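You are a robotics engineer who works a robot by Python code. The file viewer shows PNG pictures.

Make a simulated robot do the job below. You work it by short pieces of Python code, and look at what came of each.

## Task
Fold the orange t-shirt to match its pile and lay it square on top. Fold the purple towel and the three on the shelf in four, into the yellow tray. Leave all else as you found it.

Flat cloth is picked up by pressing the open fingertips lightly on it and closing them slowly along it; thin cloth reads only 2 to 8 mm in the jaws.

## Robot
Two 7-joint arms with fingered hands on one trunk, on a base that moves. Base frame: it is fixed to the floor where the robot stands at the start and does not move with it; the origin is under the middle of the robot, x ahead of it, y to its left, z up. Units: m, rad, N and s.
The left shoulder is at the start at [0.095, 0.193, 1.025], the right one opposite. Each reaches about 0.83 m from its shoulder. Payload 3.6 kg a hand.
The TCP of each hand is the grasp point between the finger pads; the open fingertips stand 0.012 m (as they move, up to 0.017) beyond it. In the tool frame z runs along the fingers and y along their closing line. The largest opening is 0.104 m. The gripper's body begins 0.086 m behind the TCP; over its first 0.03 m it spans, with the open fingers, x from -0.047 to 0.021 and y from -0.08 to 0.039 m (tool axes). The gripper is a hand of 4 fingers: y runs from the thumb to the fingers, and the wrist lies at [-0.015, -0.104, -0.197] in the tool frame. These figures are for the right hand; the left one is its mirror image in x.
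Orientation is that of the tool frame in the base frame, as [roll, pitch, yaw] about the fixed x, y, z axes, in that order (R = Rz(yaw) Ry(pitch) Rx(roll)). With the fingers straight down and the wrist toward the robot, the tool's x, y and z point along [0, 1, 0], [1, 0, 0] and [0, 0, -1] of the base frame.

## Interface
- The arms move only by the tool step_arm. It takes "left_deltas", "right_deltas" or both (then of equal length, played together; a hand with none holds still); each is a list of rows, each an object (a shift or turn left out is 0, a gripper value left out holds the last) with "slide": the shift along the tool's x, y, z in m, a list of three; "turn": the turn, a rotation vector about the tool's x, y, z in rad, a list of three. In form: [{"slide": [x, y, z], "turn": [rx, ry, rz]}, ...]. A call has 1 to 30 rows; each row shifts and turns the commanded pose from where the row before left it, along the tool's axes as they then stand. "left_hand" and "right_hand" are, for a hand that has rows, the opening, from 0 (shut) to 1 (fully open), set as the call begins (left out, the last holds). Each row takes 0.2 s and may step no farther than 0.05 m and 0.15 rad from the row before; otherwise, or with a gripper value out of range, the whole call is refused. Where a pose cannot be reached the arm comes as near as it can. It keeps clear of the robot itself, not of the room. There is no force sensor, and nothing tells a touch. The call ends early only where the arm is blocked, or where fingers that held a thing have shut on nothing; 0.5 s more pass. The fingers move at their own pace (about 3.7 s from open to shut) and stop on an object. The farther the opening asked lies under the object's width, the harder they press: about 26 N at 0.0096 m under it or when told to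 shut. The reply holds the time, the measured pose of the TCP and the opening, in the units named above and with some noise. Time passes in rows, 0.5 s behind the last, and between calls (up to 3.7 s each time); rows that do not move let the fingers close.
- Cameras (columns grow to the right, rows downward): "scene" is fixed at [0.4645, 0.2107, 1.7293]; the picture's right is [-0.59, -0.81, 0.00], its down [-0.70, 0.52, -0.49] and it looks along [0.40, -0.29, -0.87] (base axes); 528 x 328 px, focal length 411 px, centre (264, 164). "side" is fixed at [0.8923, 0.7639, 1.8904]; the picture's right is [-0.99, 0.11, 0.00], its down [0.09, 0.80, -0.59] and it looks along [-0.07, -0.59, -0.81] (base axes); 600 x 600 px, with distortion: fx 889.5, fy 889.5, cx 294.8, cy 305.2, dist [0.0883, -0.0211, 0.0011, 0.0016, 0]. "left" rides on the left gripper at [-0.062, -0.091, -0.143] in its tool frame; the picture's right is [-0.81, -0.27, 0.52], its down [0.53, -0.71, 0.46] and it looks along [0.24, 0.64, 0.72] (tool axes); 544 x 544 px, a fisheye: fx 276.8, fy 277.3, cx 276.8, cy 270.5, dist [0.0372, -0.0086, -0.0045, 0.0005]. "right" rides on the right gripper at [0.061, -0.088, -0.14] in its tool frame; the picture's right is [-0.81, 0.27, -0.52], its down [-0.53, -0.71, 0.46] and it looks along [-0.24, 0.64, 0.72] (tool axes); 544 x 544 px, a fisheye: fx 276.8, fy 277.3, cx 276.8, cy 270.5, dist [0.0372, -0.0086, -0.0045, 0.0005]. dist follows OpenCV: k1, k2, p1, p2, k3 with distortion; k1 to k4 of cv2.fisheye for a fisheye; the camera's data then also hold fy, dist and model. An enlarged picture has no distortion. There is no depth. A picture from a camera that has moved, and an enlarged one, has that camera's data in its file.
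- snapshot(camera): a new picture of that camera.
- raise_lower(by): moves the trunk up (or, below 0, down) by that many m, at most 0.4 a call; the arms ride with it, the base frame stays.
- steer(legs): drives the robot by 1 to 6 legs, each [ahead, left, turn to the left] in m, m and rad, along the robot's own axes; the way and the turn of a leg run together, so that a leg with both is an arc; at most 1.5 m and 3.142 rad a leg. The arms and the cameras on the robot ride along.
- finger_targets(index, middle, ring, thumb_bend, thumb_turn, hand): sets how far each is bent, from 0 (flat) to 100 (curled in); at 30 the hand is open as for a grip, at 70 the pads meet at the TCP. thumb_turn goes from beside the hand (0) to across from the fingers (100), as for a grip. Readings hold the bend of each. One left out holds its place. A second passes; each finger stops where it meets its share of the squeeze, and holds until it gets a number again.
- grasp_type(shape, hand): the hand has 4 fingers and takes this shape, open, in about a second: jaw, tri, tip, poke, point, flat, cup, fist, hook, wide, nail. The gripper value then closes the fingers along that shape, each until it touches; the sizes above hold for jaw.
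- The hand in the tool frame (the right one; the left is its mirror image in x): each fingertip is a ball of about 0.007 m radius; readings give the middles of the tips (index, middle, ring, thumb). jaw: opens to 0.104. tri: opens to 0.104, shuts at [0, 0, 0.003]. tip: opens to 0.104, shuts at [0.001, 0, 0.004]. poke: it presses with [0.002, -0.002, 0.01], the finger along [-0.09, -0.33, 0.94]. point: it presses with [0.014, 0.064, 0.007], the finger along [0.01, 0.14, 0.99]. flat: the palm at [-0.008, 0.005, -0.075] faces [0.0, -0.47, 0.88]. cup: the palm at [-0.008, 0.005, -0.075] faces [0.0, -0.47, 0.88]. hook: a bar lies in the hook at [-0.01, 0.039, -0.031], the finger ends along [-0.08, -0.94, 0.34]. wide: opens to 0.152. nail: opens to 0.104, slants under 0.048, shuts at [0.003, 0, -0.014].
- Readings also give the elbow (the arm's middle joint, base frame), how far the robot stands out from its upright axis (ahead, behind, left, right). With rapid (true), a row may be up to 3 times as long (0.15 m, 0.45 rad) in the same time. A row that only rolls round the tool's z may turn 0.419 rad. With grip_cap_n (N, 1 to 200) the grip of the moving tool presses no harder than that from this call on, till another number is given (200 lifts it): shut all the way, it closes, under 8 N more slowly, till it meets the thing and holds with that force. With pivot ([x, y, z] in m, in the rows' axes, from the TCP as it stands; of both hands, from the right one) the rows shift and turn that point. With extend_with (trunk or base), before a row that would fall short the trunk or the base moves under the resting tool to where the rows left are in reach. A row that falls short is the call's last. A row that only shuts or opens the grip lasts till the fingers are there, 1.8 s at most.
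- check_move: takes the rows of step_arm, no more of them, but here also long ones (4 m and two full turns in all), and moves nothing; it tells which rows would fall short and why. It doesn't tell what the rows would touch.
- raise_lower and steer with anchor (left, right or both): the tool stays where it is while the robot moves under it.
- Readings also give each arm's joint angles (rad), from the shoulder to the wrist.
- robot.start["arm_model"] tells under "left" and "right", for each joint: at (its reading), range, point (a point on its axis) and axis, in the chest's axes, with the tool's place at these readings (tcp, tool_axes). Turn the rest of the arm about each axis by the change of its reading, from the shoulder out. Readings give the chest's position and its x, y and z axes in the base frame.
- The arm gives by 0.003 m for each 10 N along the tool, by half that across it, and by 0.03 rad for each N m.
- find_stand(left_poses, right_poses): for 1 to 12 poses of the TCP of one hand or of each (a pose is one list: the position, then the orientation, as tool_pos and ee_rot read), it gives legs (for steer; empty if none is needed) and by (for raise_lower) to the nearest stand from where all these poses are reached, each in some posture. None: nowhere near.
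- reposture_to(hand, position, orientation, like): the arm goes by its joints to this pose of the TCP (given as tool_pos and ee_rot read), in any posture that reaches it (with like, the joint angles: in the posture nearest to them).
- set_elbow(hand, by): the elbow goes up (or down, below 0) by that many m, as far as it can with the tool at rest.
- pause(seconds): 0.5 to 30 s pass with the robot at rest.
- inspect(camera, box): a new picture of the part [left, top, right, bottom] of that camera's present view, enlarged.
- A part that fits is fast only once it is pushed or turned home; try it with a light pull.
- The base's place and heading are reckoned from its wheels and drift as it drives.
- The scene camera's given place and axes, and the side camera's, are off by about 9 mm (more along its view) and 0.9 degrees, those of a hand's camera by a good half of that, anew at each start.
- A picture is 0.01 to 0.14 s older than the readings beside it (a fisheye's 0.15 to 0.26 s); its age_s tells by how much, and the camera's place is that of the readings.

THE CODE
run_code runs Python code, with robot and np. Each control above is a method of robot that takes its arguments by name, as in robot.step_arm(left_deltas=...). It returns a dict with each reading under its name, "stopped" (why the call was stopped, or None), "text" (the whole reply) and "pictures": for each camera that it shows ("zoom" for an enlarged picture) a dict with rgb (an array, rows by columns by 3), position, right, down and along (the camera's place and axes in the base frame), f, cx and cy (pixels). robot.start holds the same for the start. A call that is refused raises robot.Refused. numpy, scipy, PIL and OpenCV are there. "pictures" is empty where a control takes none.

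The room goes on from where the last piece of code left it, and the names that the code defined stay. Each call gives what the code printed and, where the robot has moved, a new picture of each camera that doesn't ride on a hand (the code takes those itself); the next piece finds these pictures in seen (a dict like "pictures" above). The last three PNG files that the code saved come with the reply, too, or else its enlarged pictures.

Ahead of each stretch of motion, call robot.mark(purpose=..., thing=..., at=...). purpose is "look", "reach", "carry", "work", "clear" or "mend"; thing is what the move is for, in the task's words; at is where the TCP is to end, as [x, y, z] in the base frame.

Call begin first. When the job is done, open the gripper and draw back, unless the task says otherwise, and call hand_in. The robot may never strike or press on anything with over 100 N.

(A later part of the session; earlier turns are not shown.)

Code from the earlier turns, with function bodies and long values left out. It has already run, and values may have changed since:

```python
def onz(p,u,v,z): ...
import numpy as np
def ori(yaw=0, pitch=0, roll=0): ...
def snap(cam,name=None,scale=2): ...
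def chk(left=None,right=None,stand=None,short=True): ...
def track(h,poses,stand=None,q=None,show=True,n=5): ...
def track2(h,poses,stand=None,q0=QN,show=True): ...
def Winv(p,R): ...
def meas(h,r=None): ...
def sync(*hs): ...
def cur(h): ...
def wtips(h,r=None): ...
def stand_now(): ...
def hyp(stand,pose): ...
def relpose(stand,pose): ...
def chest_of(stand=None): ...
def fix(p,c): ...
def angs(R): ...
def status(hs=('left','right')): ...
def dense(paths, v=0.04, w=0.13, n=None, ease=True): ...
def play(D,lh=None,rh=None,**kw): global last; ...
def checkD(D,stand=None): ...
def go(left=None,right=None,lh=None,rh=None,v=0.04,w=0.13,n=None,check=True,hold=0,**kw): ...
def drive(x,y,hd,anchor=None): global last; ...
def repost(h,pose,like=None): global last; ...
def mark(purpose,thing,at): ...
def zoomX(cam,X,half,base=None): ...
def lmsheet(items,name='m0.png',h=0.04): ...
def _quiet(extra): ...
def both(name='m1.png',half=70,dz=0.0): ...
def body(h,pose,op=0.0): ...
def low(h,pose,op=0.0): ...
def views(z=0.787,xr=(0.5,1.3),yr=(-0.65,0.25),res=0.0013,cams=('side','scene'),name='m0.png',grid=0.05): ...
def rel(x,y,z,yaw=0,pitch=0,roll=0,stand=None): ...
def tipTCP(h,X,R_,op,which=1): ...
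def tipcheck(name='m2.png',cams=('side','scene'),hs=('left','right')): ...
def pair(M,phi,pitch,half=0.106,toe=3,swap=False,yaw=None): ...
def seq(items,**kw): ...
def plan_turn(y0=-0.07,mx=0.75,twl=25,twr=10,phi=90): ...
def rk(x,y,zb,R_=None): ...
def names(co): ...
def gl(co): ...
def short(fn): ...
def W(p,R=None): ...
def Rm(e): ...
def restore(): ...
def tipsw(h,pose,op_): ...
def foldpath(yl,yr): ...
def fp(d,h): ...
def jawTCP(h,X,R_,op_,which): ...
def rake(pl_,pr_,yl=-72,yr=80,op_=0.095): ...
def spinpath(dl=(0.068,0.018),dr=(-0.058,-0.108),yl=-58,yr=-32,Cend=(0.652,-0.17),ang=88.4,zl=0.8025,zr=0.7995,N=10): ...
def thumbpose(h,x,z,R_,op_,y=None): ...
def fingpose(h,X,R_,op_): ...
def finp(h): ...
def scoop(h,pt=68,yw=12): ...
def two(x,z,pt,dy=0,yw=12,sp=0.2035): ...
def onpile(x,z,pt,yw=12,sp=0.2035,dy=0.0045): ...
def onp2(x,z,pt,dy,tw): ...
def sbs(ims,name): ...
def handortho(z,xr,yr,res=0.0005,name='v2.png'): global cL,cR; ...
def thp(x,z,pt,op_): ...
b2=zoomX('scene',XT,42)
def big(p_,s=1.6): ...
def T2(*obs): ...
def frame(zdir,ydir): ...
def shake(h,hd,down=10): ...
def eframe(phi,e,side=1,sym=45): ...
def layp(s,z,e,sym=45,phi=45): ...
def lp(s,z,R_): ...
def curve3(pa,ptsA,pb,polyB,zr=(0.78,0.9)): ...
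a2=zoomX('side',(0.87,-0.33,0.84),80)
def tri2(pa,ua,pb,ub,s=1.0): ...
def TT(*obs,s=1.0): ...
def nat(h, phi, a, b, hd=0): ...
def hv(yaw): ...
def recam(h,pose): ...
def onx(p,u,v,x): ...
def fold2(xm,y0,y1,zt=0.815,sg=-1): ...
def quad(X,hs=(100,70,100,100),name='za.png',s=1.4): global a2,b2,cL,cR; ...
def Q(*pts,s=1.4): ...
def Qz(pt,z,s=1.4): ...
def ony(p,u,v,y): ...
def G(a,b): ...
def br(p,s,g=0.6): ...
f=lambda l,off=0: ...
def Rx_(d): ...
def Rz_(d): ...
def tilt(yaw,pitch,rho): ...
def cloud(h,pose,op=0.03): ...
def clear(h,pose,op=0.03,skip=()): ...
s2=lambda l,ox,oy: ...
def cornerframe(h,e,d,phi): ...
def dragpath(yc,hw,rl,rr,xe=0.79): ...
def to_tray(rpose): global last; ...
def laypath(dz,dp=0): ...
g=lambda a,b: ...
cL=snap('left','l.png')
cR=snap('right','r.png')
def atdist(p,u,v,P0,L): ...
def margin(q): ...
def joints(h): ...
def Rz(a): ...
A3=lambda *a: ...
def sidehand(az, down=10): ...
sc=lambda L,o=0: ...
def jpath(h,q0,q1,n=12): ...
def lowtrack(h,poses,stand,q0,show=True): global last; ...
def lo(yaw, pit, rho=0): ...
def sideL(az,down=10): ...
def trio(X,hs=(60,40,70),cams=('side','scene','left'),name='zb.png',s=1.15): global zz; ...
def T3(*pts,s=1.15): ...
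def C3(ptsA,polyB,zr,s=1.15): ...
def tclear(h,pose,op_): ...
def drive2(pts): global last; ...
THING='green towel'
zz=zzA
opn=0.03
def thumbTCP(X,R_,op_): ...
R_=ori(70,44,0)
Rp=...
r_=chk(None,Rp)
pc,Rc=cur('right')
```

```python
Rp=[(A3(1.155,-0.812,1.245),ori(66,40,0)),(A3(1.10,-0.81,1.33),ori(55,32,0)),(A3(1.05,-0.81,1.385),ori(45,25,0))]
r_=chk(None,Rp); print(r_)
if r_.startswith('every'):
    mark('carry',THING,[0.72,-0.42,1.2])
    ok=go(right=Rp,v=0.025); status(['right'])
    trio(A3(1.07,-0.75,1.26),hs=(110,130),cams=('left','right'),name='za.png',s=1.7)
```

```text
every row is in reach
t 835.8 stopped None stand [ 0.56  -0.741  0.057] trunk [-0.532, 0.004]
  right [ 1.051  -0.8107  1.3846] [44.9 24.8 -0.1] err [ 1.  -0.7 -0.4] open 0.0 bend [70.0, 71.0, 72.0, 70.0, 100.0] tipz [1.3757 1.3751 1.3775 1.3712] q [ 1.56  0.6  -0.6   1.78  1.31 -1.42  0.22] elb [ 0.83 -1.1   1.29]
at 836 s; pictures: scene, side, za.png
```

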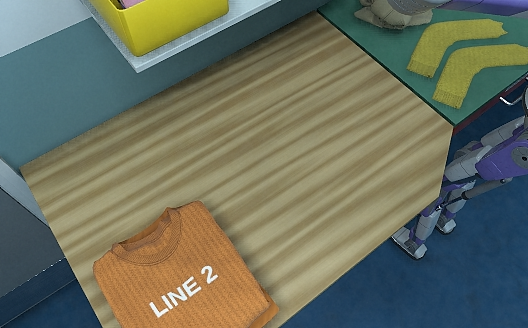

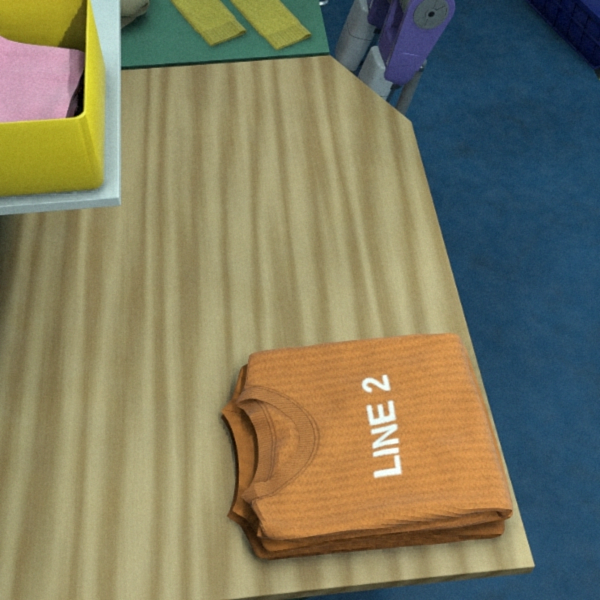

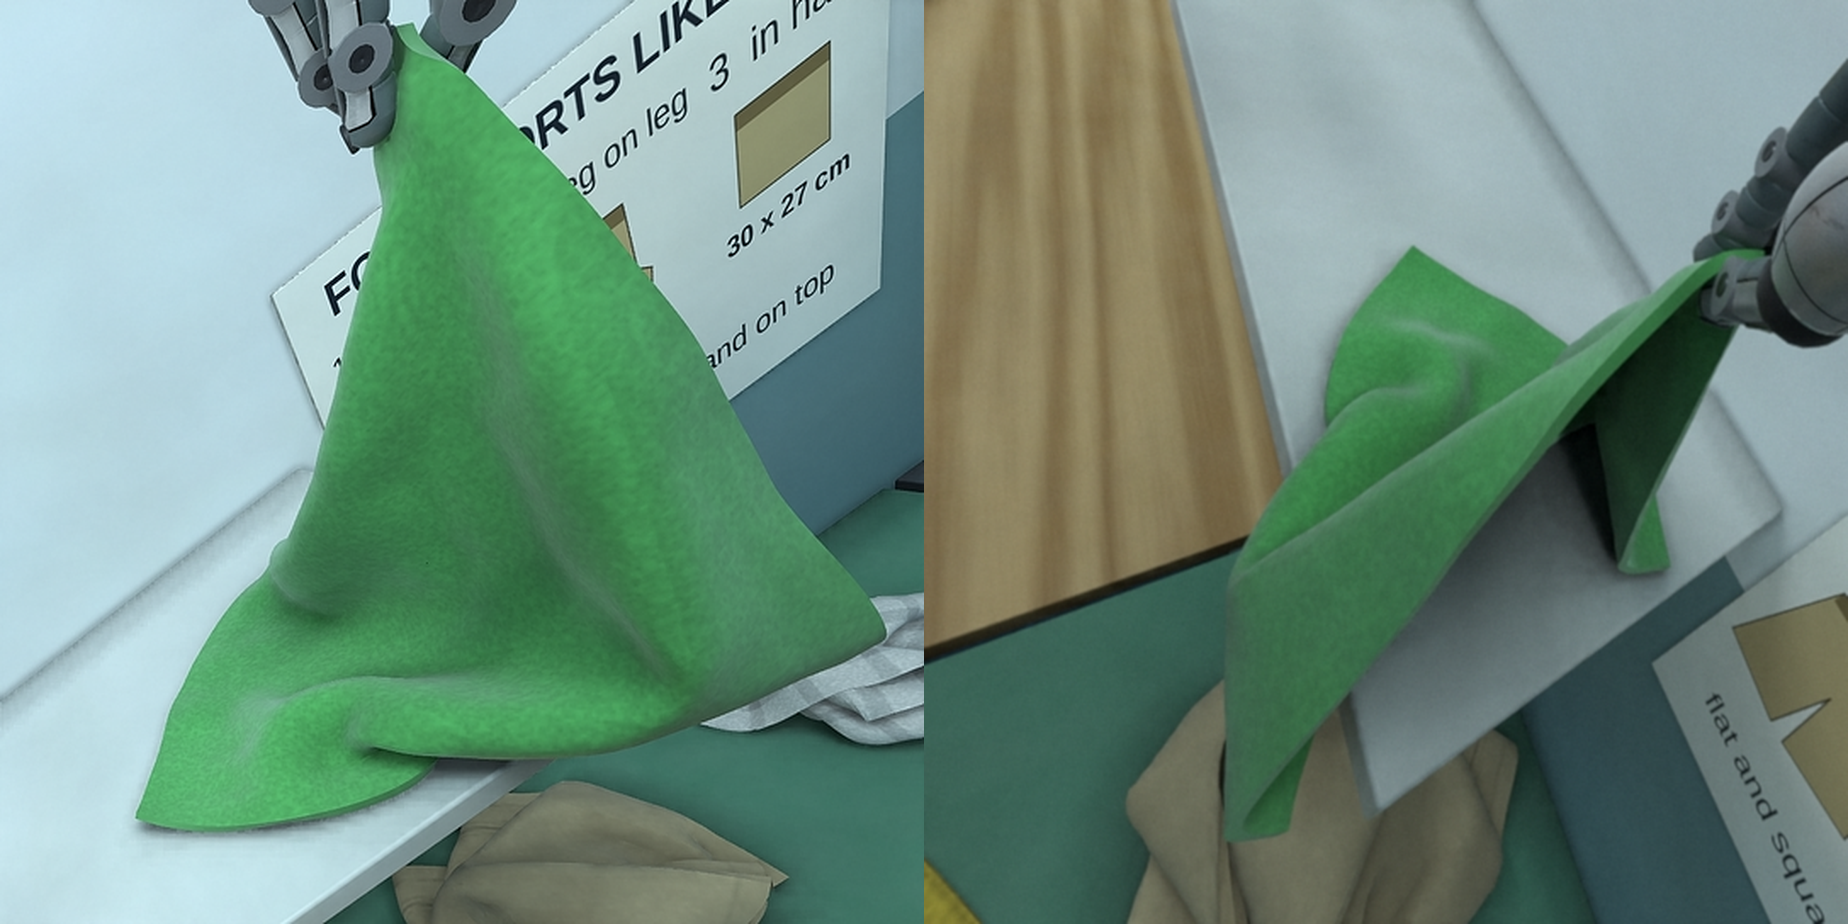

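```python
D_=T3((137,822),(1414,246),s=1.7); Af=T3((886,635),(1228,838),s=1.7)
print('C',np.round(onz(zz[1],(1668-924)/1.7,572/1.7,1.175),3),np.round(onz(zz[1],(1620-924)/1.7,568/1.7,1.18),3))
print('fold mid',T3((690,715),(1232,580),s=1.7))
```

```text
(array([ 1.0862, -0.6272,  1.1819]), array([1.3, 1.3]))
(array([ 0.9677, -0.8454,  1.1739]), array([0.3, 0.3]))
C [ 1.153 -0.854  1.175] [ 1.123 -0.841  1.18 ]
(array([ 0.9721, -0.7808,  1.1948]), array([1.4, 1.4]))
fold mid [ 0.9721 -0.7808  1.1948]
at 836 s; pictures: none, as the robot has not moved
```

```python
qR=joints('right'); qL=joints('left')
Rp=[(A3(1.03,-0.84,1.39),ori(10,28,0)),(A3(1.01,-0.875,1.39),ori(-35,32,0))]
Lp=[(A3(0.95,-0.52,1.31),ori(-10,16,-15)),(A3(0.93,-0.48,1.28),ori(-10,12,-30))]
print(chk(Lp,Rp)); a_=track2('right',Rp,None,qR); q1_=a_[-1][0]; a_=track2('left',Lp,None,qL)
st=(0.247,-0.32,0)
a_=track2('right',[(A3(0.70,-0.45,1.33),ori(-50,15,0)),(A3(0.71,-0.445,1.25),ori(-65,-5,0)),(A3(0.715,-0.44,1.195),ori(-75,-25,0)),(A3(0.715,-0.44,1.195),ori(-110,-25,0)),(A3(0.715,-0.44,1.195),ori(-110,-45,0))],st,q1_)
```

```text
every row is in reach
right [ 1.03 -0.84  1.39] err 0.000 [ 1.9   0.77 -1.05  2.09  1.   -1.55  1.03] elbow [ 0.8  -1.13  1.37] wrist [ 0.85 -0.89  1.52]
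right [ 1.01 -0.88  1.39] err 0.000 [ 2.46  0.5  -1.74  2.01  1.12 -1.98  1.82] elbow [ 0.78 -1.06  1.5 ] wrist [ 0.84 -0.78  1.5 ]
left [ 0.95 -0.52  1.31] err 0.000 [ 1.55  1.4  -0.81  2.25  1.52 -1.19  0.78] elbow [ 0.64 -0.24  1.32] wrist [ 0.81 -0.43  1.46]
left [ 0.93 -0.48  1.28] err 0.000 [ 1.34  1.68 -0.85  2.14  1.98 -0.88  0.43] elbow [ 0.56 -0.24  1.33] wrist [ 0.82 -0.35  1.42]
right [ 0.7  -0.45  1.33] err 0.000 [ 2.4   0.42 -1.81  1.8   1.4  -1.98  2.01] elbow [ 0.49 -0.61  1.49] wrist [ 0.59 -0.34  1.49]
right [ 0.71 -0.44  1.25] err 0.000 [ 2.21  0.45 -1.79  1.64  1.58 -1.91  2.2 ] elbow [ 0.51 -0.62  1.45] wrist [ 0.66 -0.37  1.46]
right [ 0.72 -0.44  1.2 ] err 0.000 [ 2.02  0.58 -1.68  1.58  1.67 -1.77  2.29] elbow [ 0.52 -0.66  1.39] wrist [ 0.7  -0.43  1.42]
right [ 0.72 -0.44  1.2 ] err 0.000 [ 2.04  0.54 -1.71  1.54  1.8  -1.81  2.9 ] elbow [ 0.52 -0.65  1.4 ] wrist [ 0.7  -0.42  1.42]
right [ 0.72 -0.44  1.2 ] err 0.000 [ 1.93  0.78 -1.57  1.72  1.79 -1.57  2.88] elbow [ 0.49 -0.71  1.36] wrist [ 0.68 -0.5   1.41]
at 837 s; pictures: scene, side
```

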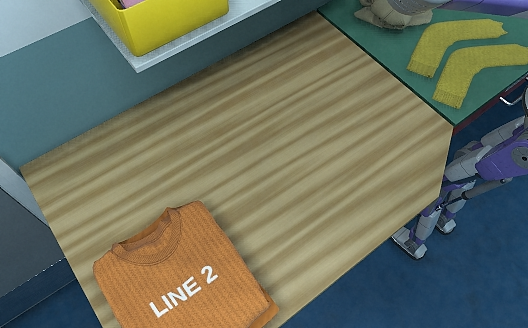

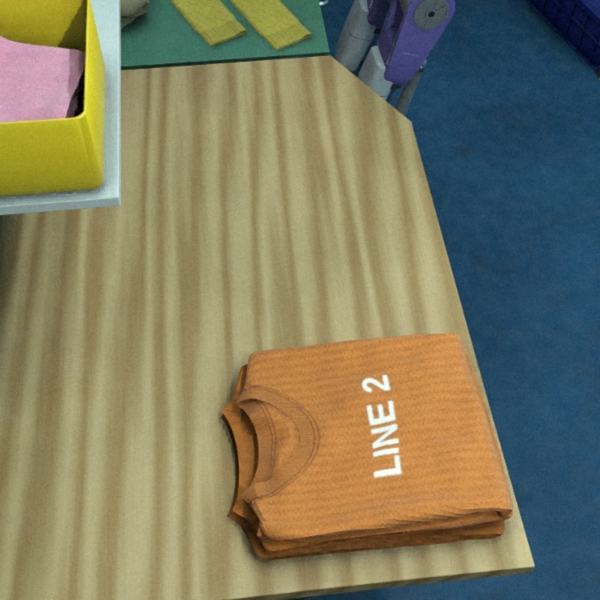

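```python
Rp=[(A3(1.025,-0.835,1.39),ori(10,26,0)),(A3(1.0,-0.86,1.39),ori(-28,28,0))]
ok=go(left=Lp,right=Rp,v=0.03,w=0.12); status()
trio(A3(1.03,-0.78,1.25),hs=(90,130),cams=('left','right'),name='za.png',s=1.7)
```

```text
t 839.6 stopped None stand [ 0.56  -0.741  0.057] trunk [-0.532, 0.004]
  left [ 0.9304 -0.4802  1.2803] [ -9.8  12.1 -30.1] err [ 0.4 -0.2  0.3] open 0.0284 bend [58.0, 58.0, 58.0, 59.0, 100.0] tipz [1.2777 1.2695 1.2646 1.2659] q [ 1.5   1.67 -0.98  2.15  1.96 -0.9   0.44] elb [ 0.56 -0.24  1.33]
  right [ 1.001  -0.86    1.3905] [-28.   28.1  -0.1] err [1.  0.  0.5] open 0.0 bend [70.0, 71.0, 72.0, 70.0, 100.0] tipz [1.3815 1.3804 1.3834 1.3768] q [ 2.34  0.55 -1.53  2.04  1.09 -2.01  1.69] elb [ 0.8  -1.07  1.48]
at 840 s; pictures: scene, side, za.png
```

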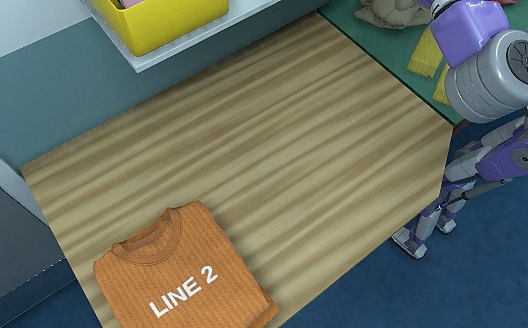

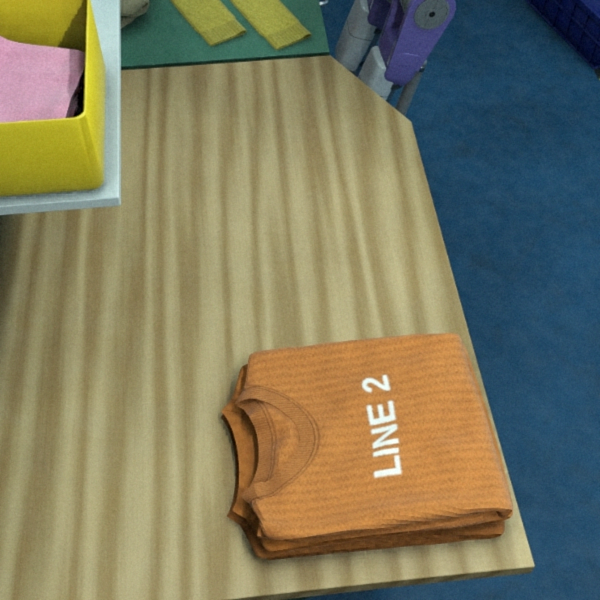

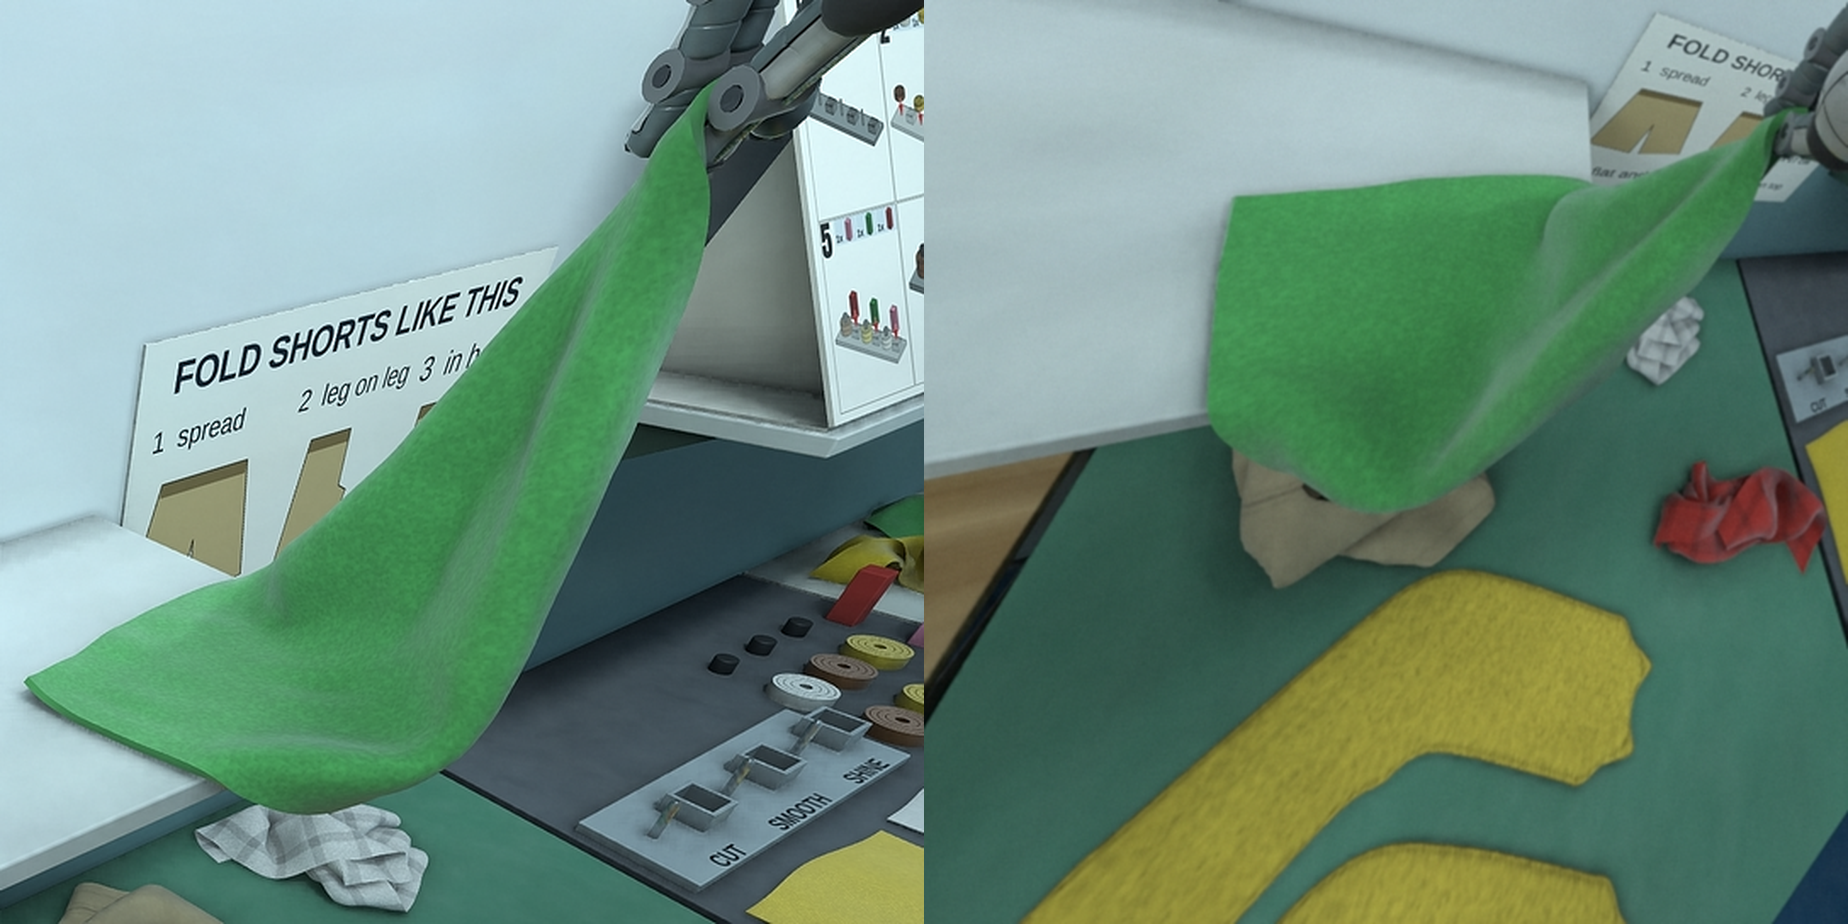

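```python
drive(0.247,-0.32,0); status()
Rp=[(A3(0.70,-0.44,1.31),ori(-45,5,0)),(A3(0.715,-0.44,1.21),ori(-60,-28,0))]
Lp=[(A3(0.64,-0.11,1.17),ori(-8,8,-45)),(A3(0.67,-0.19,1.03),sideL(-90,32))]
r_=chk(Lp,Rp); print(r_)
if r_.startswith('every'):
    ok=go(left=Lp,right=Rp,lh=0.25,v=0.03,w=0.11); status()
```

```text
t 845.2 stopped None stand [ 0.252 -0.334 -0.172] trunk [-0.532, 0.005]
  left [ 0.6253 -0.0728  1.2798] [ -9.8  12.  -30. ] err [0. 0. 0.] open 0.0284 bend [58.0, 58.0, 58.0, 59.0, 100.0] tipz [1.2771 1.269  1.2642 1.2654] q [ 1.5   1.67 -0.98  2.15  1.96 -0.9   0.44] elb [0.26 0.17 1.33]
  right [ 0.6959 -0.4531  1.3894] [-27.9  28.   -0.2] err [0. 0. 0.] open 0.0 bend [70.0, 71.0, 72.0, 70.0, 100.0] tipz [1.3804 1.3793 1.3823 1.3757] q [ 2.34  0.55 -1.53  2.04  1.09 -2.01  1.69] elb [ 0.49 -0.66  1.48]
every row is in reach
t 848.3 stopped None stand [ 0.252 -0.334 -0.172] trunk [-0.532, 0.005]
  left [ 0.6689 -0.1898  1.0294] [ -0.1  -0.1 -58.1] err [-1.1  0.2 -0.6] open 0.0259 bend [60.0, 60.0, 60.0, 60.0, 100.0] tipz [1.0249 1.0115 0.9989 1.0208] q [ 1.03  1.27 -1.43  1.98  2.04 -0.09  0.32] elb [0.36 0.15 1.24]
  right [ 0.7147 -0.4382  1.2105] [-60.  -28.1   0.1] err [-0.3  1.8  0.5] open 0.0 bend [70.0, 71.0, 72.0, 70.0, 100.0] tipz [1.1995 1.1972 1.2038 1.2049] q [ 2.14  0.57 -1.8   1.58  1.79 -1.65  2.01] elb [ 0.52 -0.67  1.42]
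at 848 s; pictures: scene, side
```

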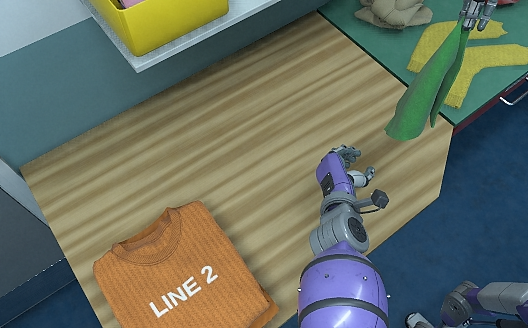

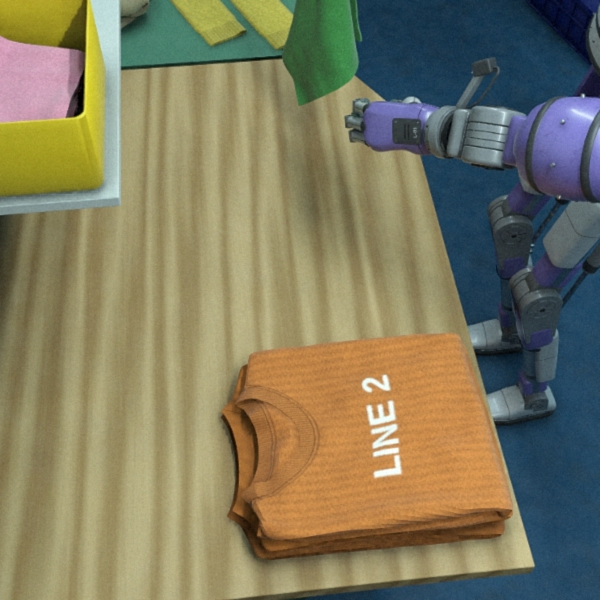

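```python
ls=snap('left'); rs=snap('right')
quad((0.715,-0.44,1.02),hs=(100,70,130,110),name='za.png')
```

```text
at 850 s; pictures: za.png
```

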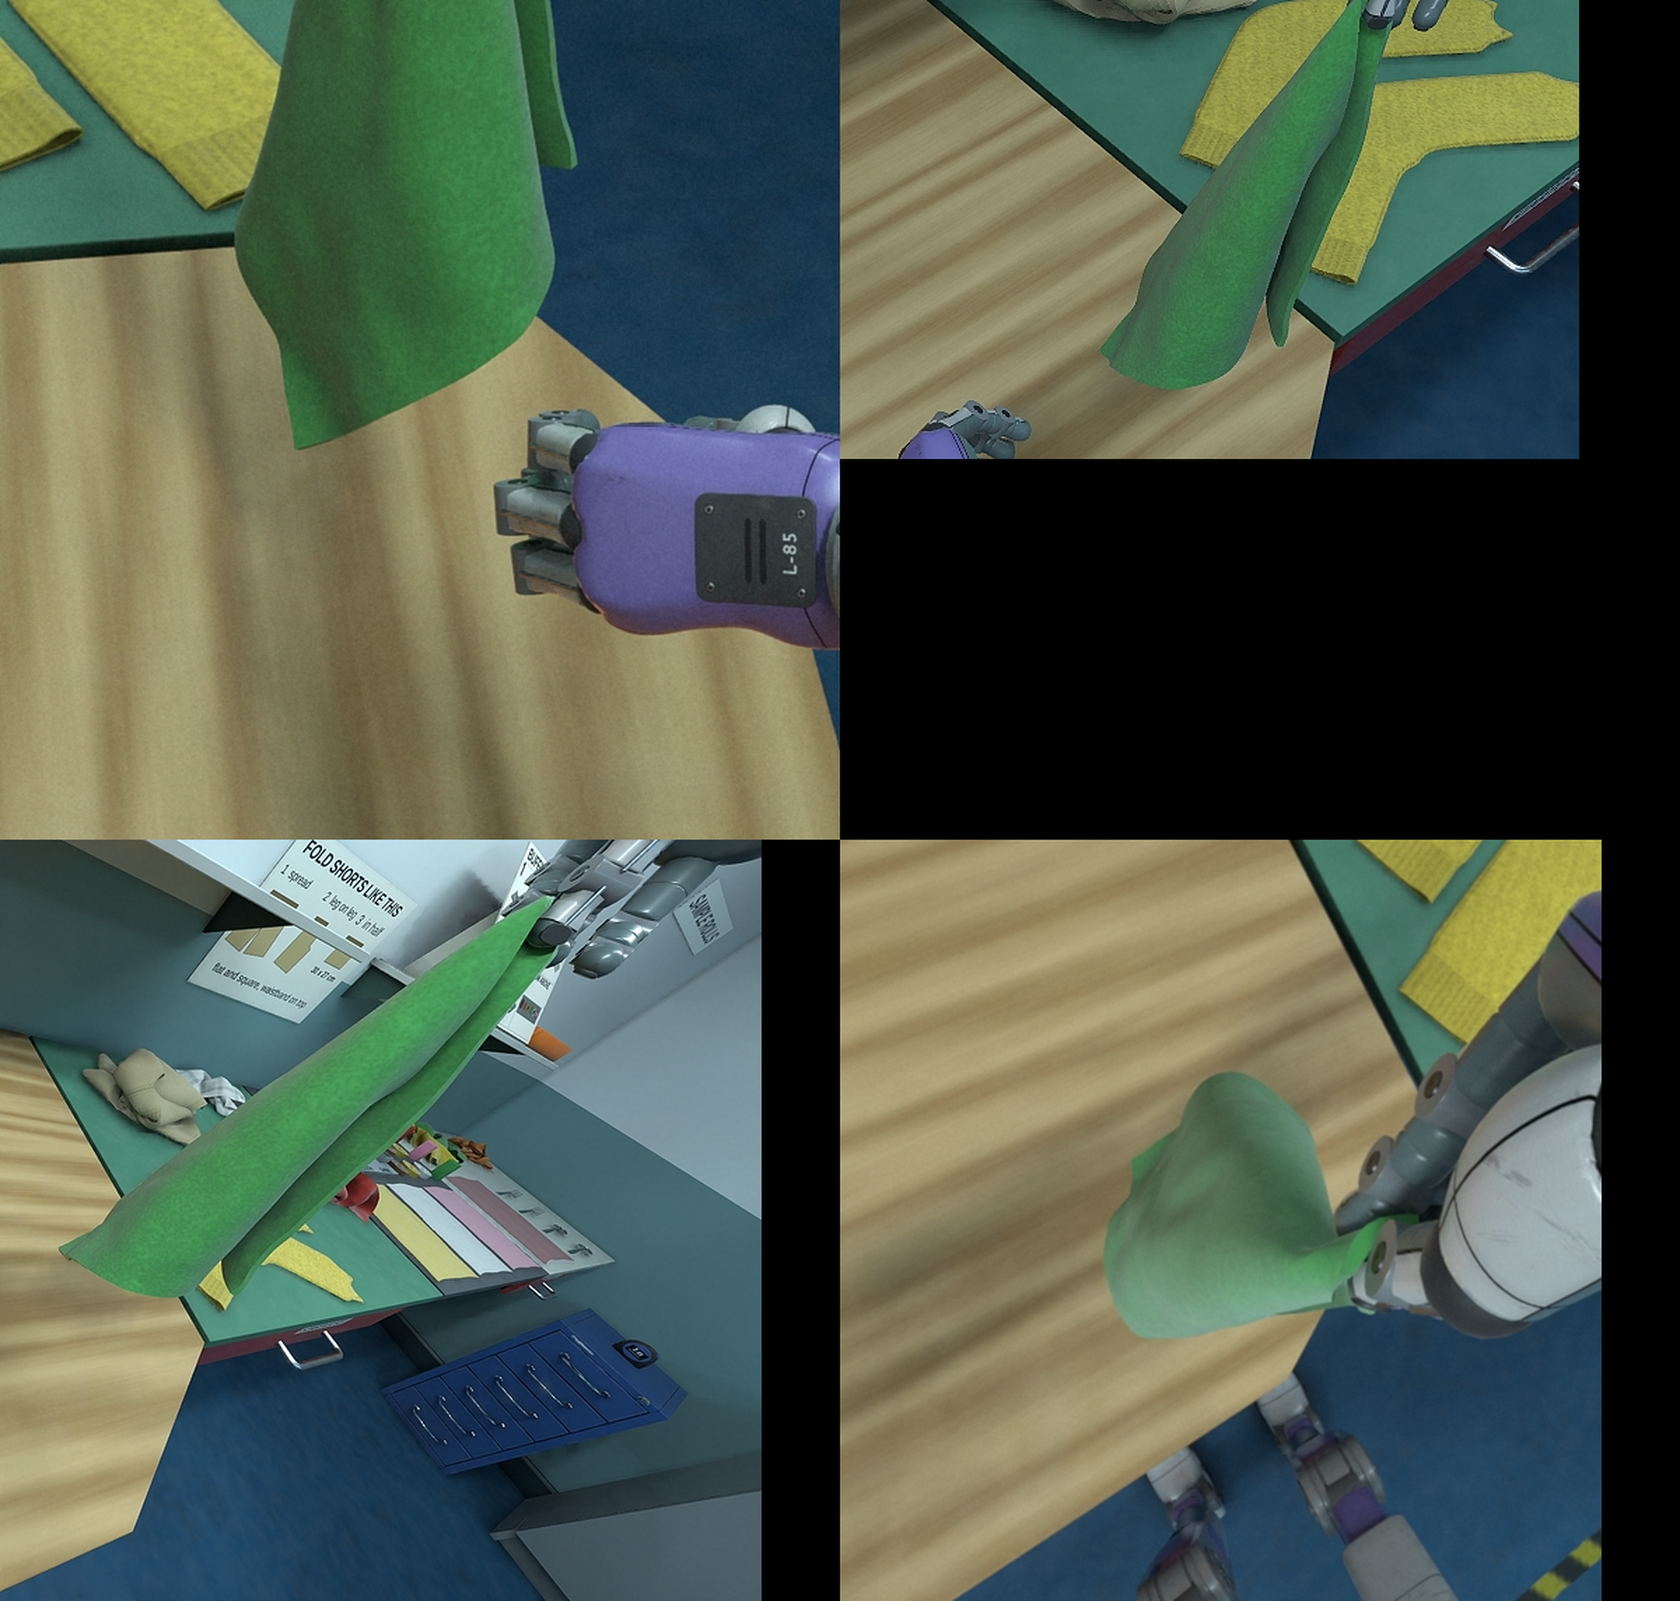

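```python
snap('left');snap('right')
quad((0.69,-0.44,1.03),(110,75,130,130),'za.png')
status()
```

```text
t 848.3 stopped None stand [ 0.252 -0.334 -0.172] trunk [-0.532, 0.005]
  left [ 0.6689 -0.1898  1.0294] [ -0.1  -0.1 -58.1] err [-1.1  0.2 -0.6] open 0.0259 bend [60.0, 60.0, 60.0, 60.0, 100.0] tipz [1.0249 1.0115 0.9989 1.0208] q [ 1.03  1.27 -1.43  1.98  2.04 -0.09  0.32] elb [0.36 0.15 1.24]
  right [ 0.7147 -0.4382  1.2105] [-60.  -28.1   0.1] err [-0.3  1.8  0.5] open 0.0 bend [70.0, 71.0, 72.0, 70.0, 100.0] tipz [1.1995 1.1972 1.2038 1.2049] q [ 2.14  0.57 -1.8   1.58  1.79 -1.65  2.01] elb [ 0.52 -0.67  1.42]
at 854 s; pictures: za.png
```

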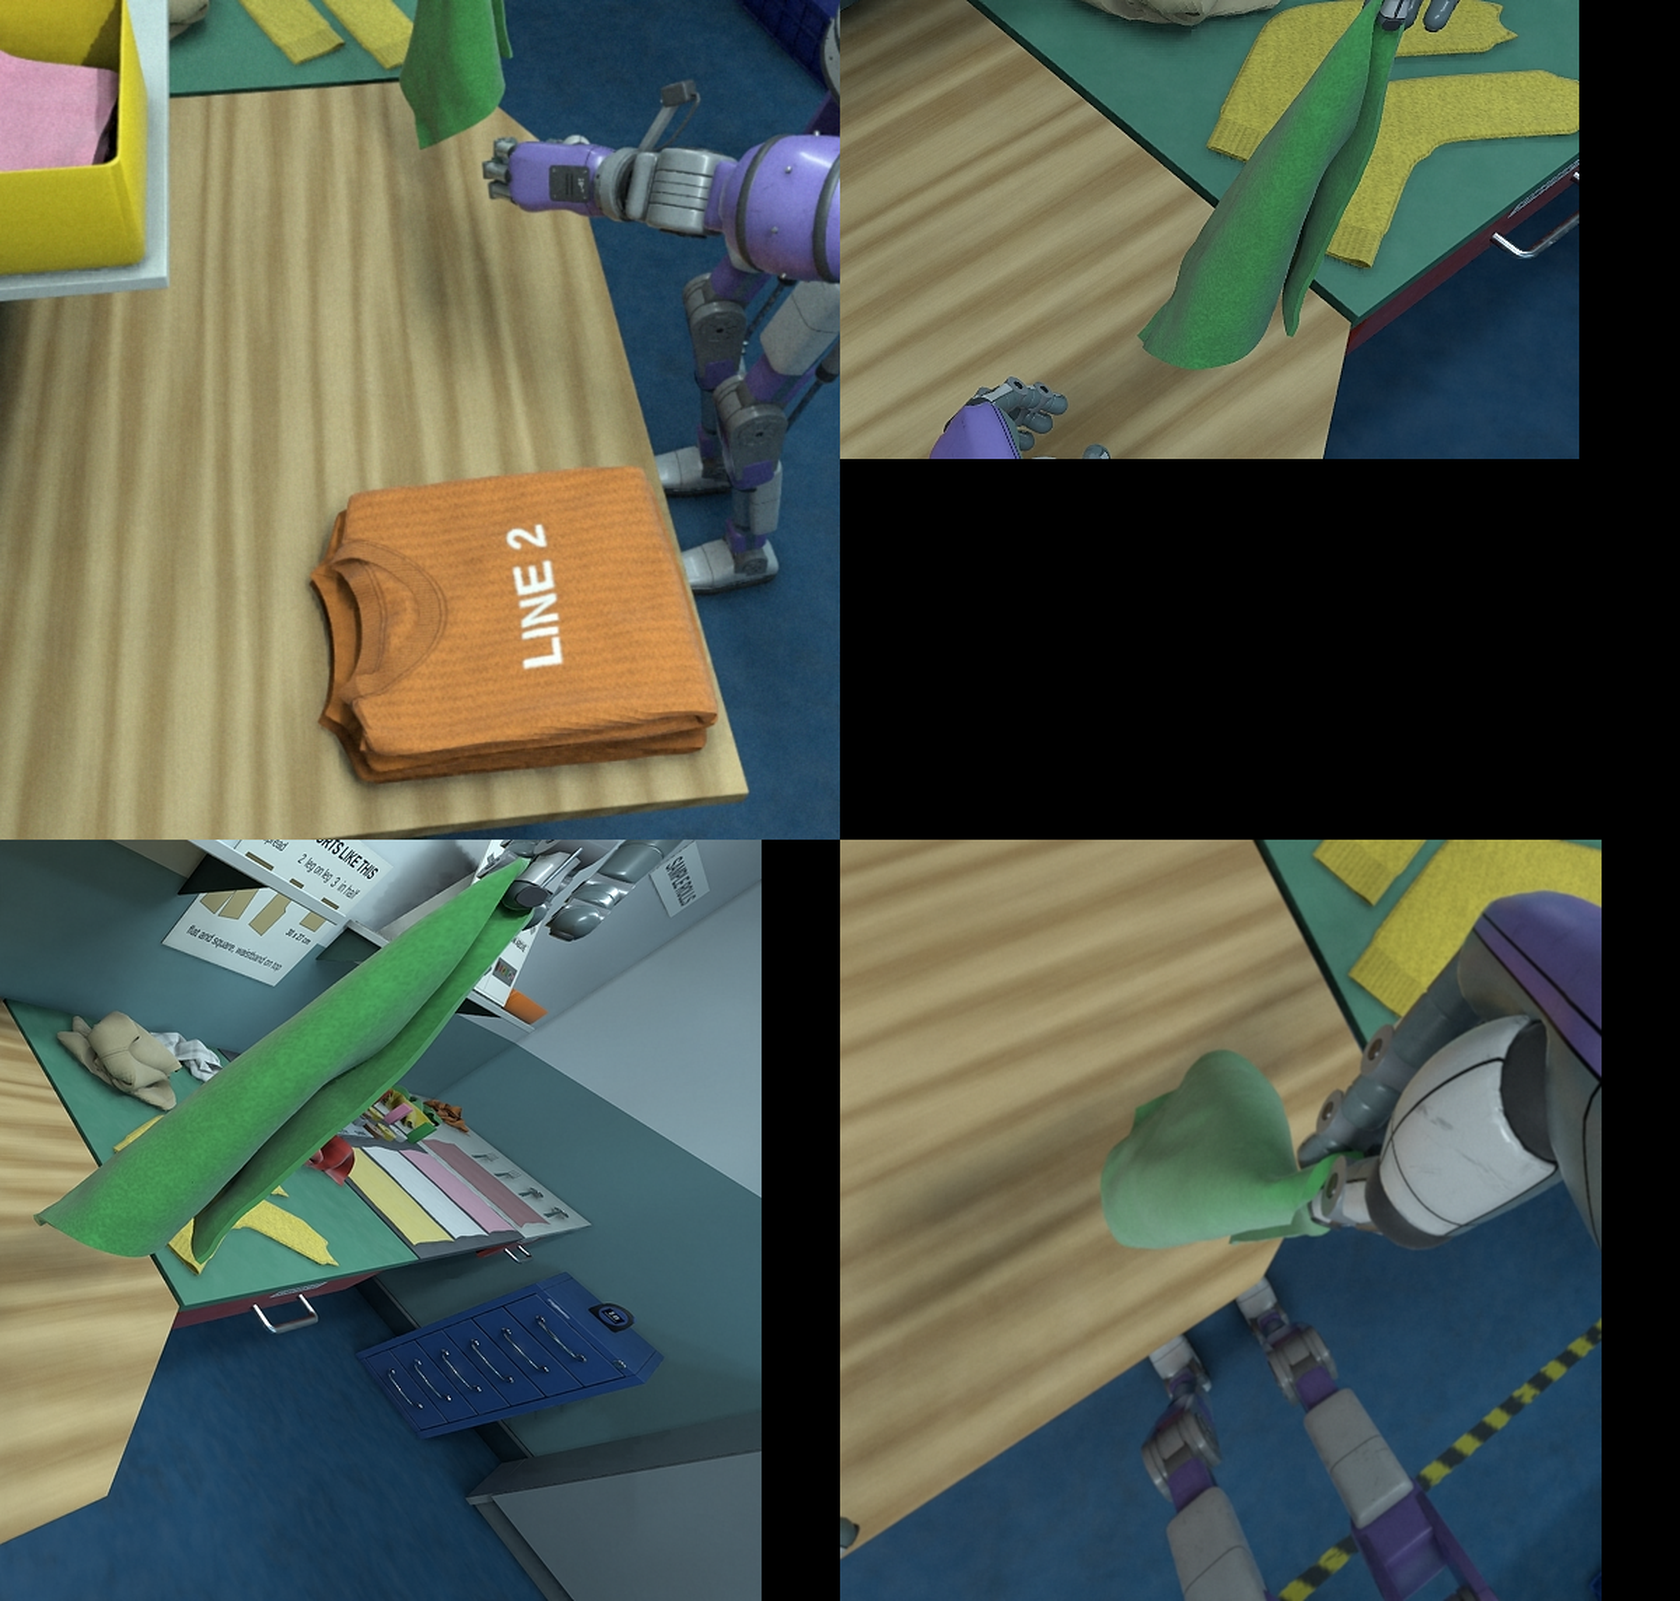

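```python
Cc=Q((510,58),(1293,337),(197,1263),(1230,1242))
Dc=Q((422,149),(1141,340),(37,1219))
quad(Cc+A3(0.01,-0.01,0.04),(38,35,55,50),'za.png')
```

```text
(array([ 0.6522, -0.4096,  0.9686]), array([4.8, 0.6, 3.4, 2.3]))
(array([ 0.7572, -0.4105,  0.8416]), array([1.2, 2.8, 2.4]))
at 857 s; pictures: za.png
```

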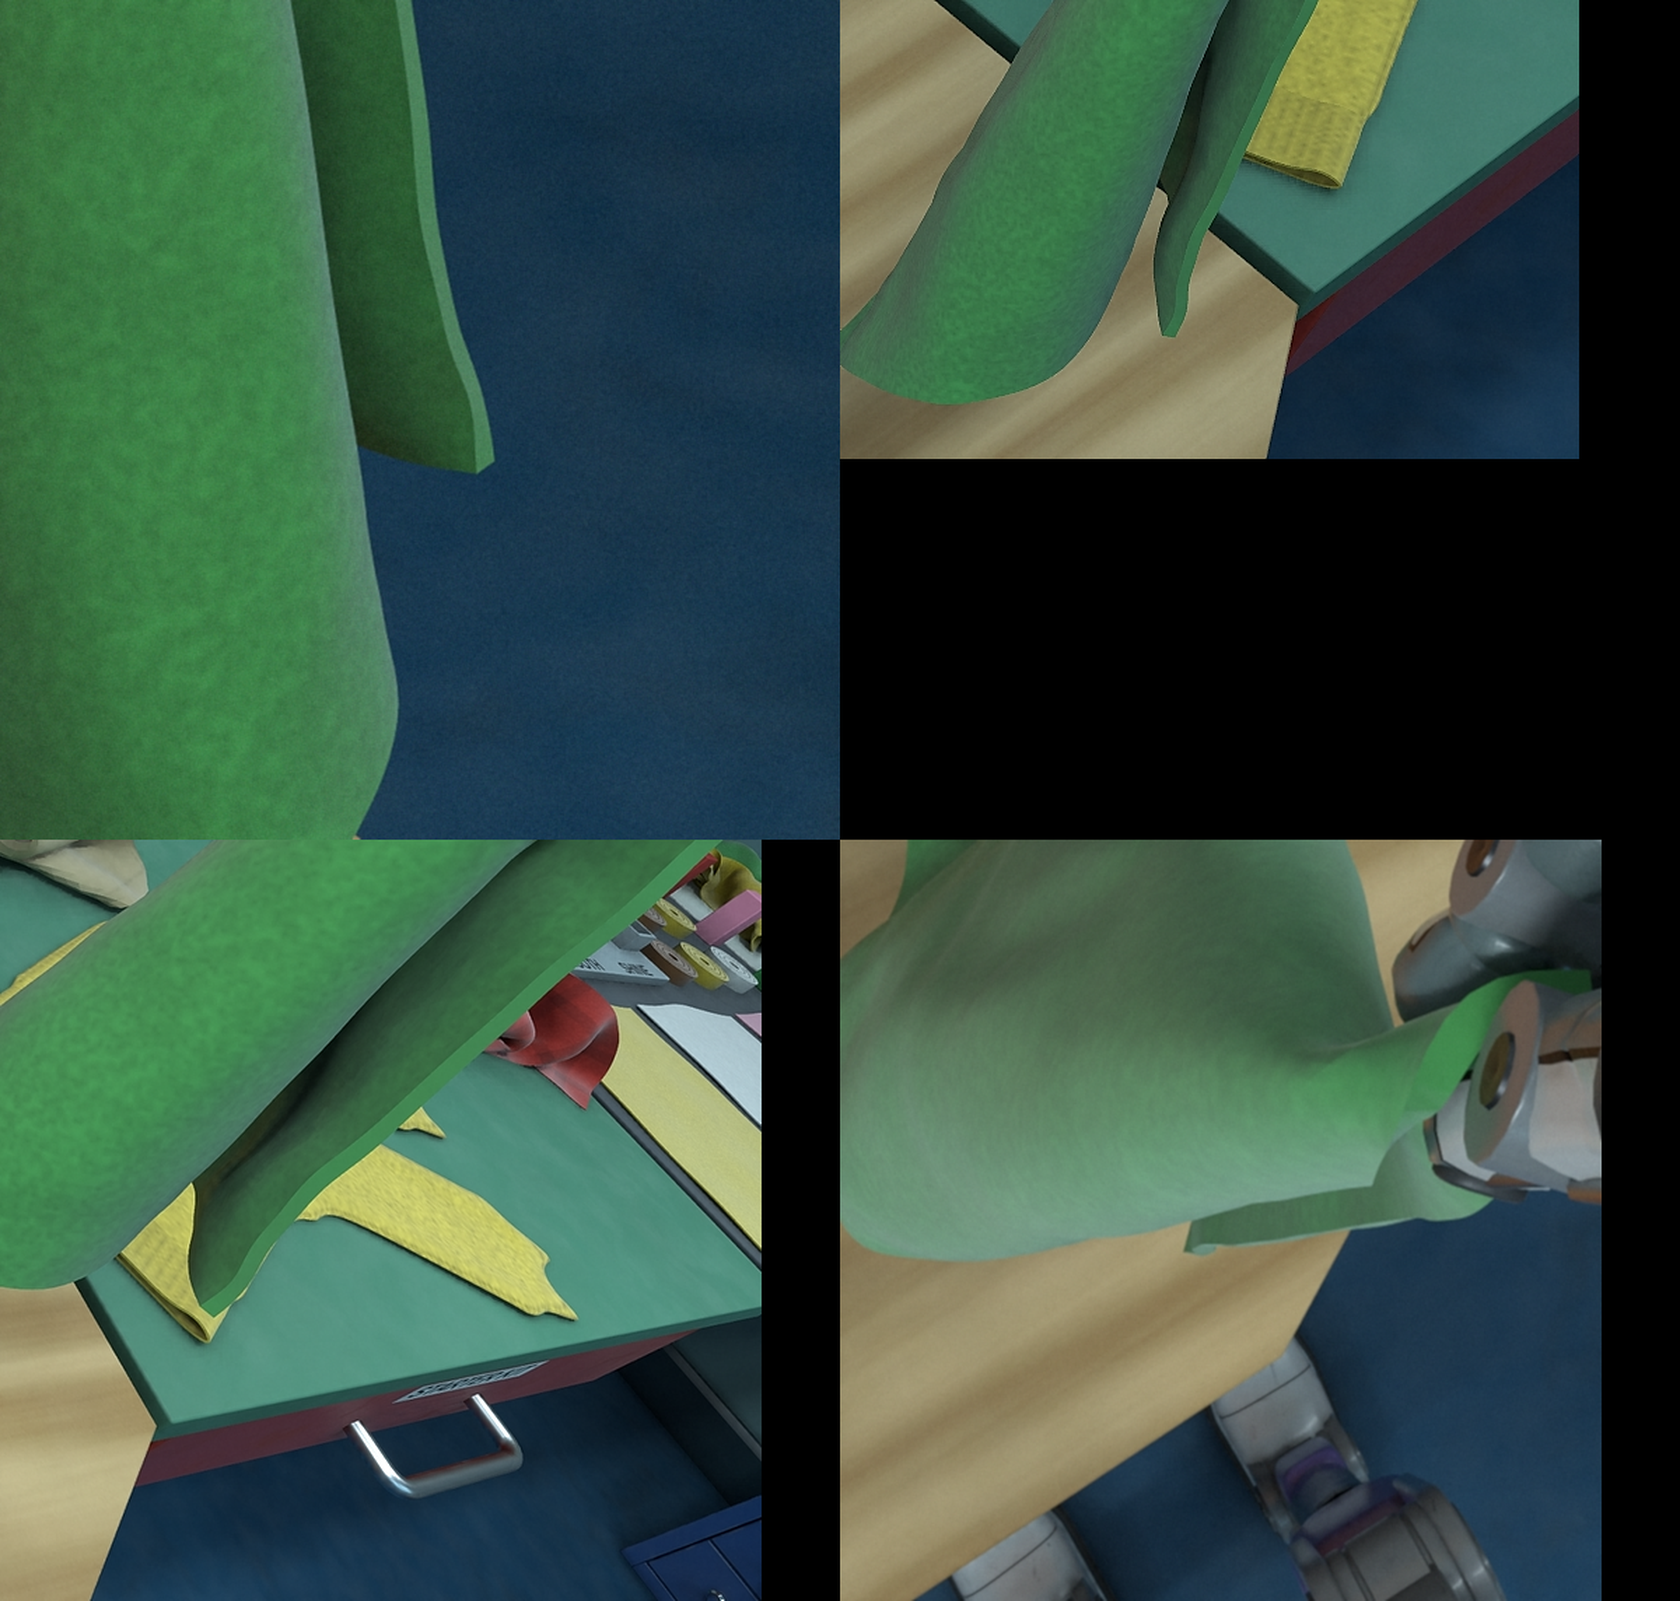

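```python
Cc=Q((485,467),(1169,335),(213,1310),(1190,1250))
def C4(ptsA,polyB,zr,s=1.4):
    def cv(pts):
        u,v=pts[0][0]/s,pts[0][1]/s
        p=(a2 if u<600 else b2) if v<600 else (cL if u<600 else cR)
        return p,[((u/s)%600,(v/s)%600) for u,v in pts]
    pa,A_=cv(ptsA); pb,B_=cv(polyB)
    return curve3(pa,A_,pb,B_,zr=zr)
print(C4([(478,400),(452,340),(428,220),(420,120),(405,0)],[(213,1310),(240,1290),(262,1245),(320,1180),(400,1120),(500,1025),(600,935),(700,850)],(0.93,1.2)))
print(C4([(440,467),(400,458),(360,446)],[(205,1305),(190,1280),(190,1250),(198,1215),(195,1185)],(0.88,1.02)))
print(C4([(440,467),(400,458),(360,446)],[(1162,333),(1155,280),(1158,240),(1168,200),(1160,187)],(0.88,1.02)))
# cone silhouette near C as seen from the side camera
for p in [(330,250),(345,370),(360,470),(375,570),(398,700)]:
    print(p,[Qz(p,z) for z in (1.0,0.97,0.94)])
for p in [(1140,220),(1120,280),(1090,340),(1060,372)]:
    print(p,[Qz(p,z) for z in (1.0,0.97,0.94,0.91)])
```

```text
(array([ 0.6508, -0.4065,  0.9717]), array([2.8, 1.9, 3.5, 1.4]))
(341.42857142857144, 285.7142857142857) [ 0.6516 -0.4246  0.969 ] 0.4
(322.8571428571429, 242.85714285714286) [ 0.6561 -0.4251  0.9795] 0.3
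(305.7142857142857, 157.14285714285714) [ 0.6612 -0.4239  1.0015] 0.4
(300.0, 85.71428571428572) [ 0.663 -0.426  1.017] 0.1
(289.2857142857143, 0.0) [ 0.6654 -0.4311  1.0335] 0.5
[array([ 0.65162414, -0.42456076,  0.969     ]), array([ 0.65608322, -0.42508538,  0.9795    ]), array([ 0.66118314, -0.42388126,  1.0015    ]), array([ 0.66299475, -0.42600109,  1.017     ]), array([ 0.66541748, -0.43105696,  1.0335    ])]
(314.2857142857143, 333.5714285714286) [ 0.6582 -0.4162  0.964 ] 2.5
(285.7142857142857, 327.14285714285717) [ 0.6616 -0.4297  0.9555] 1.7
(257.14285714285717, 318.5714285714286) [ 0.6649 -0.4446  0.9465] 0.1
[array([ 0.65819503, -0.41621371,  0.964     ]), array([ 0.66161812, -0.42973144,  0.9555    ]), array([ 0.66492947, -0.44464294,  0.9465    ])]
(314.2857142857143, 333.5714285714286) [ 0.6591 -0.4117  0.9675] 0.1
(285.7142857142857, 327.14285714285717) [ 0.664  -0.4176  0.965 ] 0.0
(257.14285714285717, 318.5714285714286) [ 0.6691 -0.4229  0.9635] 0.3
[array([ 0.65908687, -0.41174996,  0.9675    ]), array([ 0.66398192, -0.41758828,  0.965     ]), array([ 0.66905929, -0.42285159,  0.9635    ])]
(330, 250) [array([ 0.6759, -0.4205,  1.    ]), array([ 0.6685, -0.4604,  0.97  ]), array([ 0.6611, -0.5004,  0.94  ])]
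(345, 370) [array([ 0.6776, -0.3931,  1.    ]), array([ 0.6703, -0.4322,  0.97  ]), array([ 0.663 , -0.4712,  0.94  ])]
(360, 470) [array([ 0.6787, -0.3708,  1.    ]), array([ 0.6714, -0.4091,  0.97  ]), array([ 0.6642, -0.4473,  0.94  ])]
(375, 570) [array([ 0.6798, -0.3489,  1.    ]), array([ 0.6725, -0.3864,  0.97  ]), array([ 0.6653, -0.4239,  0.94  ])]
(398, 700) [array([ 0.6806, -0.3209,  1.    ]), array([ 0.6734, -0.3575,  0.97  ]), array([ 0.6662, -0.3941,  0.94  ])]
(1140, 220) [array([ 0.6828, -0.411 ,  1.    ]), array([ 0.6918, -0.4365,  0.97  ]), array([ 0.7009, -0.462 ,  0.94  ]), array([ 0.71  , -0.4876,  0.91  ])]
(1120, 280) [array([ 0.67  , -0.3872,  1.    ]), array([ 0.6785, -0.4118,  0.97  ]), array([ 0.6871, -0.4363,  0.94  ]), array([ 0.6956, -0.4608,  0.91  ])]
(1090, 340) [array([ 0.6595, -0.3615,  1.    ]), array([ 0.6676, -0.3849,  0.97  ]), array([ 0.6757, -0.4084,  0.94  ]), array([ 0.6838, -0.4319,  0.91  ])]
(1060, 372) [array([ 0.6567, -0.3444,  1.    ]), array([ 0.6646, -0.3672,  0.97  ]), array([ 0.6726, -0.3899,  0.94  ]), array([ 0.6806, -0.4127,  0.91  ])]
at 857 s; pictures: none, as the robot has not moved
```

```python
print(Q((485,467),(1169,335)),Q((213,1310),(1190,1250)),Q((485,467),(213,1310)),Q((1169,335),(1190,1250)))
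for p in [(842,1215),(880,1252),(1000,1258),(1100,1240)]:
    print(p,[Qz(p,z) for z in (0.97,0.93,0.89)])
e_=A3(0.19,-0.25,0.95); d_=A3(0.30,-0.80,-0.50)
Rc,bis,cc=cornerframe('left',e_,d_,5)
print(np.round(Rc,2),angs(Rc),bis)
tg=Cc+0.022*bis-0.005*Rc[:,1]
pre=tg-0.06*Rc[:,2]
print(tg,pre)
print(chk([(pre,Rc),(tg,Rc)],None))
track2('left',[cur('left'),(pre,Rc),(tg,Rc)],None,joints('left'))
```

```text
(array([ 0.6531, -0.4081,  0.9698]), array([0., 0.]))
(array([ 0.6483, -0.4063,  0.9718]), array([1.2, 1.2]))
(array([ 0.6506, -0.4195,  0.9624]), array([1.2, 1.2]))
(array([ 0.6512, -0.4051,  0.9744]), array([1.1, 1.1]))
[ 0.6531 -0.4081  0.9698] [ 0.6483 -0.4063  0.9718] [ 0.6506 -0.4195  0.9624] [ 0.6512 -0.4051  0.9744]
(842, 1215) [array([ 0.6946, -0.3494,  0.97  ]), array([ 0.6884, -0.3451,  0.93  ]), array([ 0.6822, -0.3408,  0.89  ])]
(880, 1252) [array([ 0.6839, -0.3521,  0.97  ]), array([ 0.6766, -0.348 ,  0.93  ]), array([ 0.6694, -0.344 ,  0.89  ])]
(1000, 1258) [array([ 0.6696, -0.3716,  0.97  ]), array([ 0.661 , -0.3694,  0.93  ]), array([ 0.6524, -0.3673,  0.89  ])]
(1100, 1240) [array([ 0.6615, -0.3907,  0.97  ]), array([ 0.6521, -0.3904,  0.93  ]), array([ 0.6428, -0.39  ,  0.89  ])]
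[[-0.2   0.92  0.35]
 [ 0.27  0.39 -0.88]
 [-0.94 -0.08 -0.33]] [ 23.23764694  -4.57092832 -70.91376732] [ 0.39469228 -0.84711573  0.35582712]
[ 0.65490346 -0.427103    0.97992666] [ 0.63396876 -0.37438431  0.99948371]
every row is in reach
left [ 0.67 -0.19  1.03] err 0.000 [ 0.71  1.23 -1.03  1.98  1.7  -0.21  0.59] elbow [0.34 0.15 1.21] wrist [ 0.57 -0.01  1.12]
left [ 0.63 -0.37  1.  ] err 0.000 [-0.06  0.21 -0.51  2.14 -0.   -0.61  1.52] elbow [ 0.23 -0.09  1.  ] wrist [ 0.47 -0.24  1.06]
left [ 0.65 -0.43  0.98] err 0.000 [ 0.01  0.06 -0.57  1.96 -0.12 -0.56  1.53] elbow [ 0.25 -0.14  1.  ] wrist [ 0.49 -0.29  1.04]
at 857 s; pictures: scene, side
```

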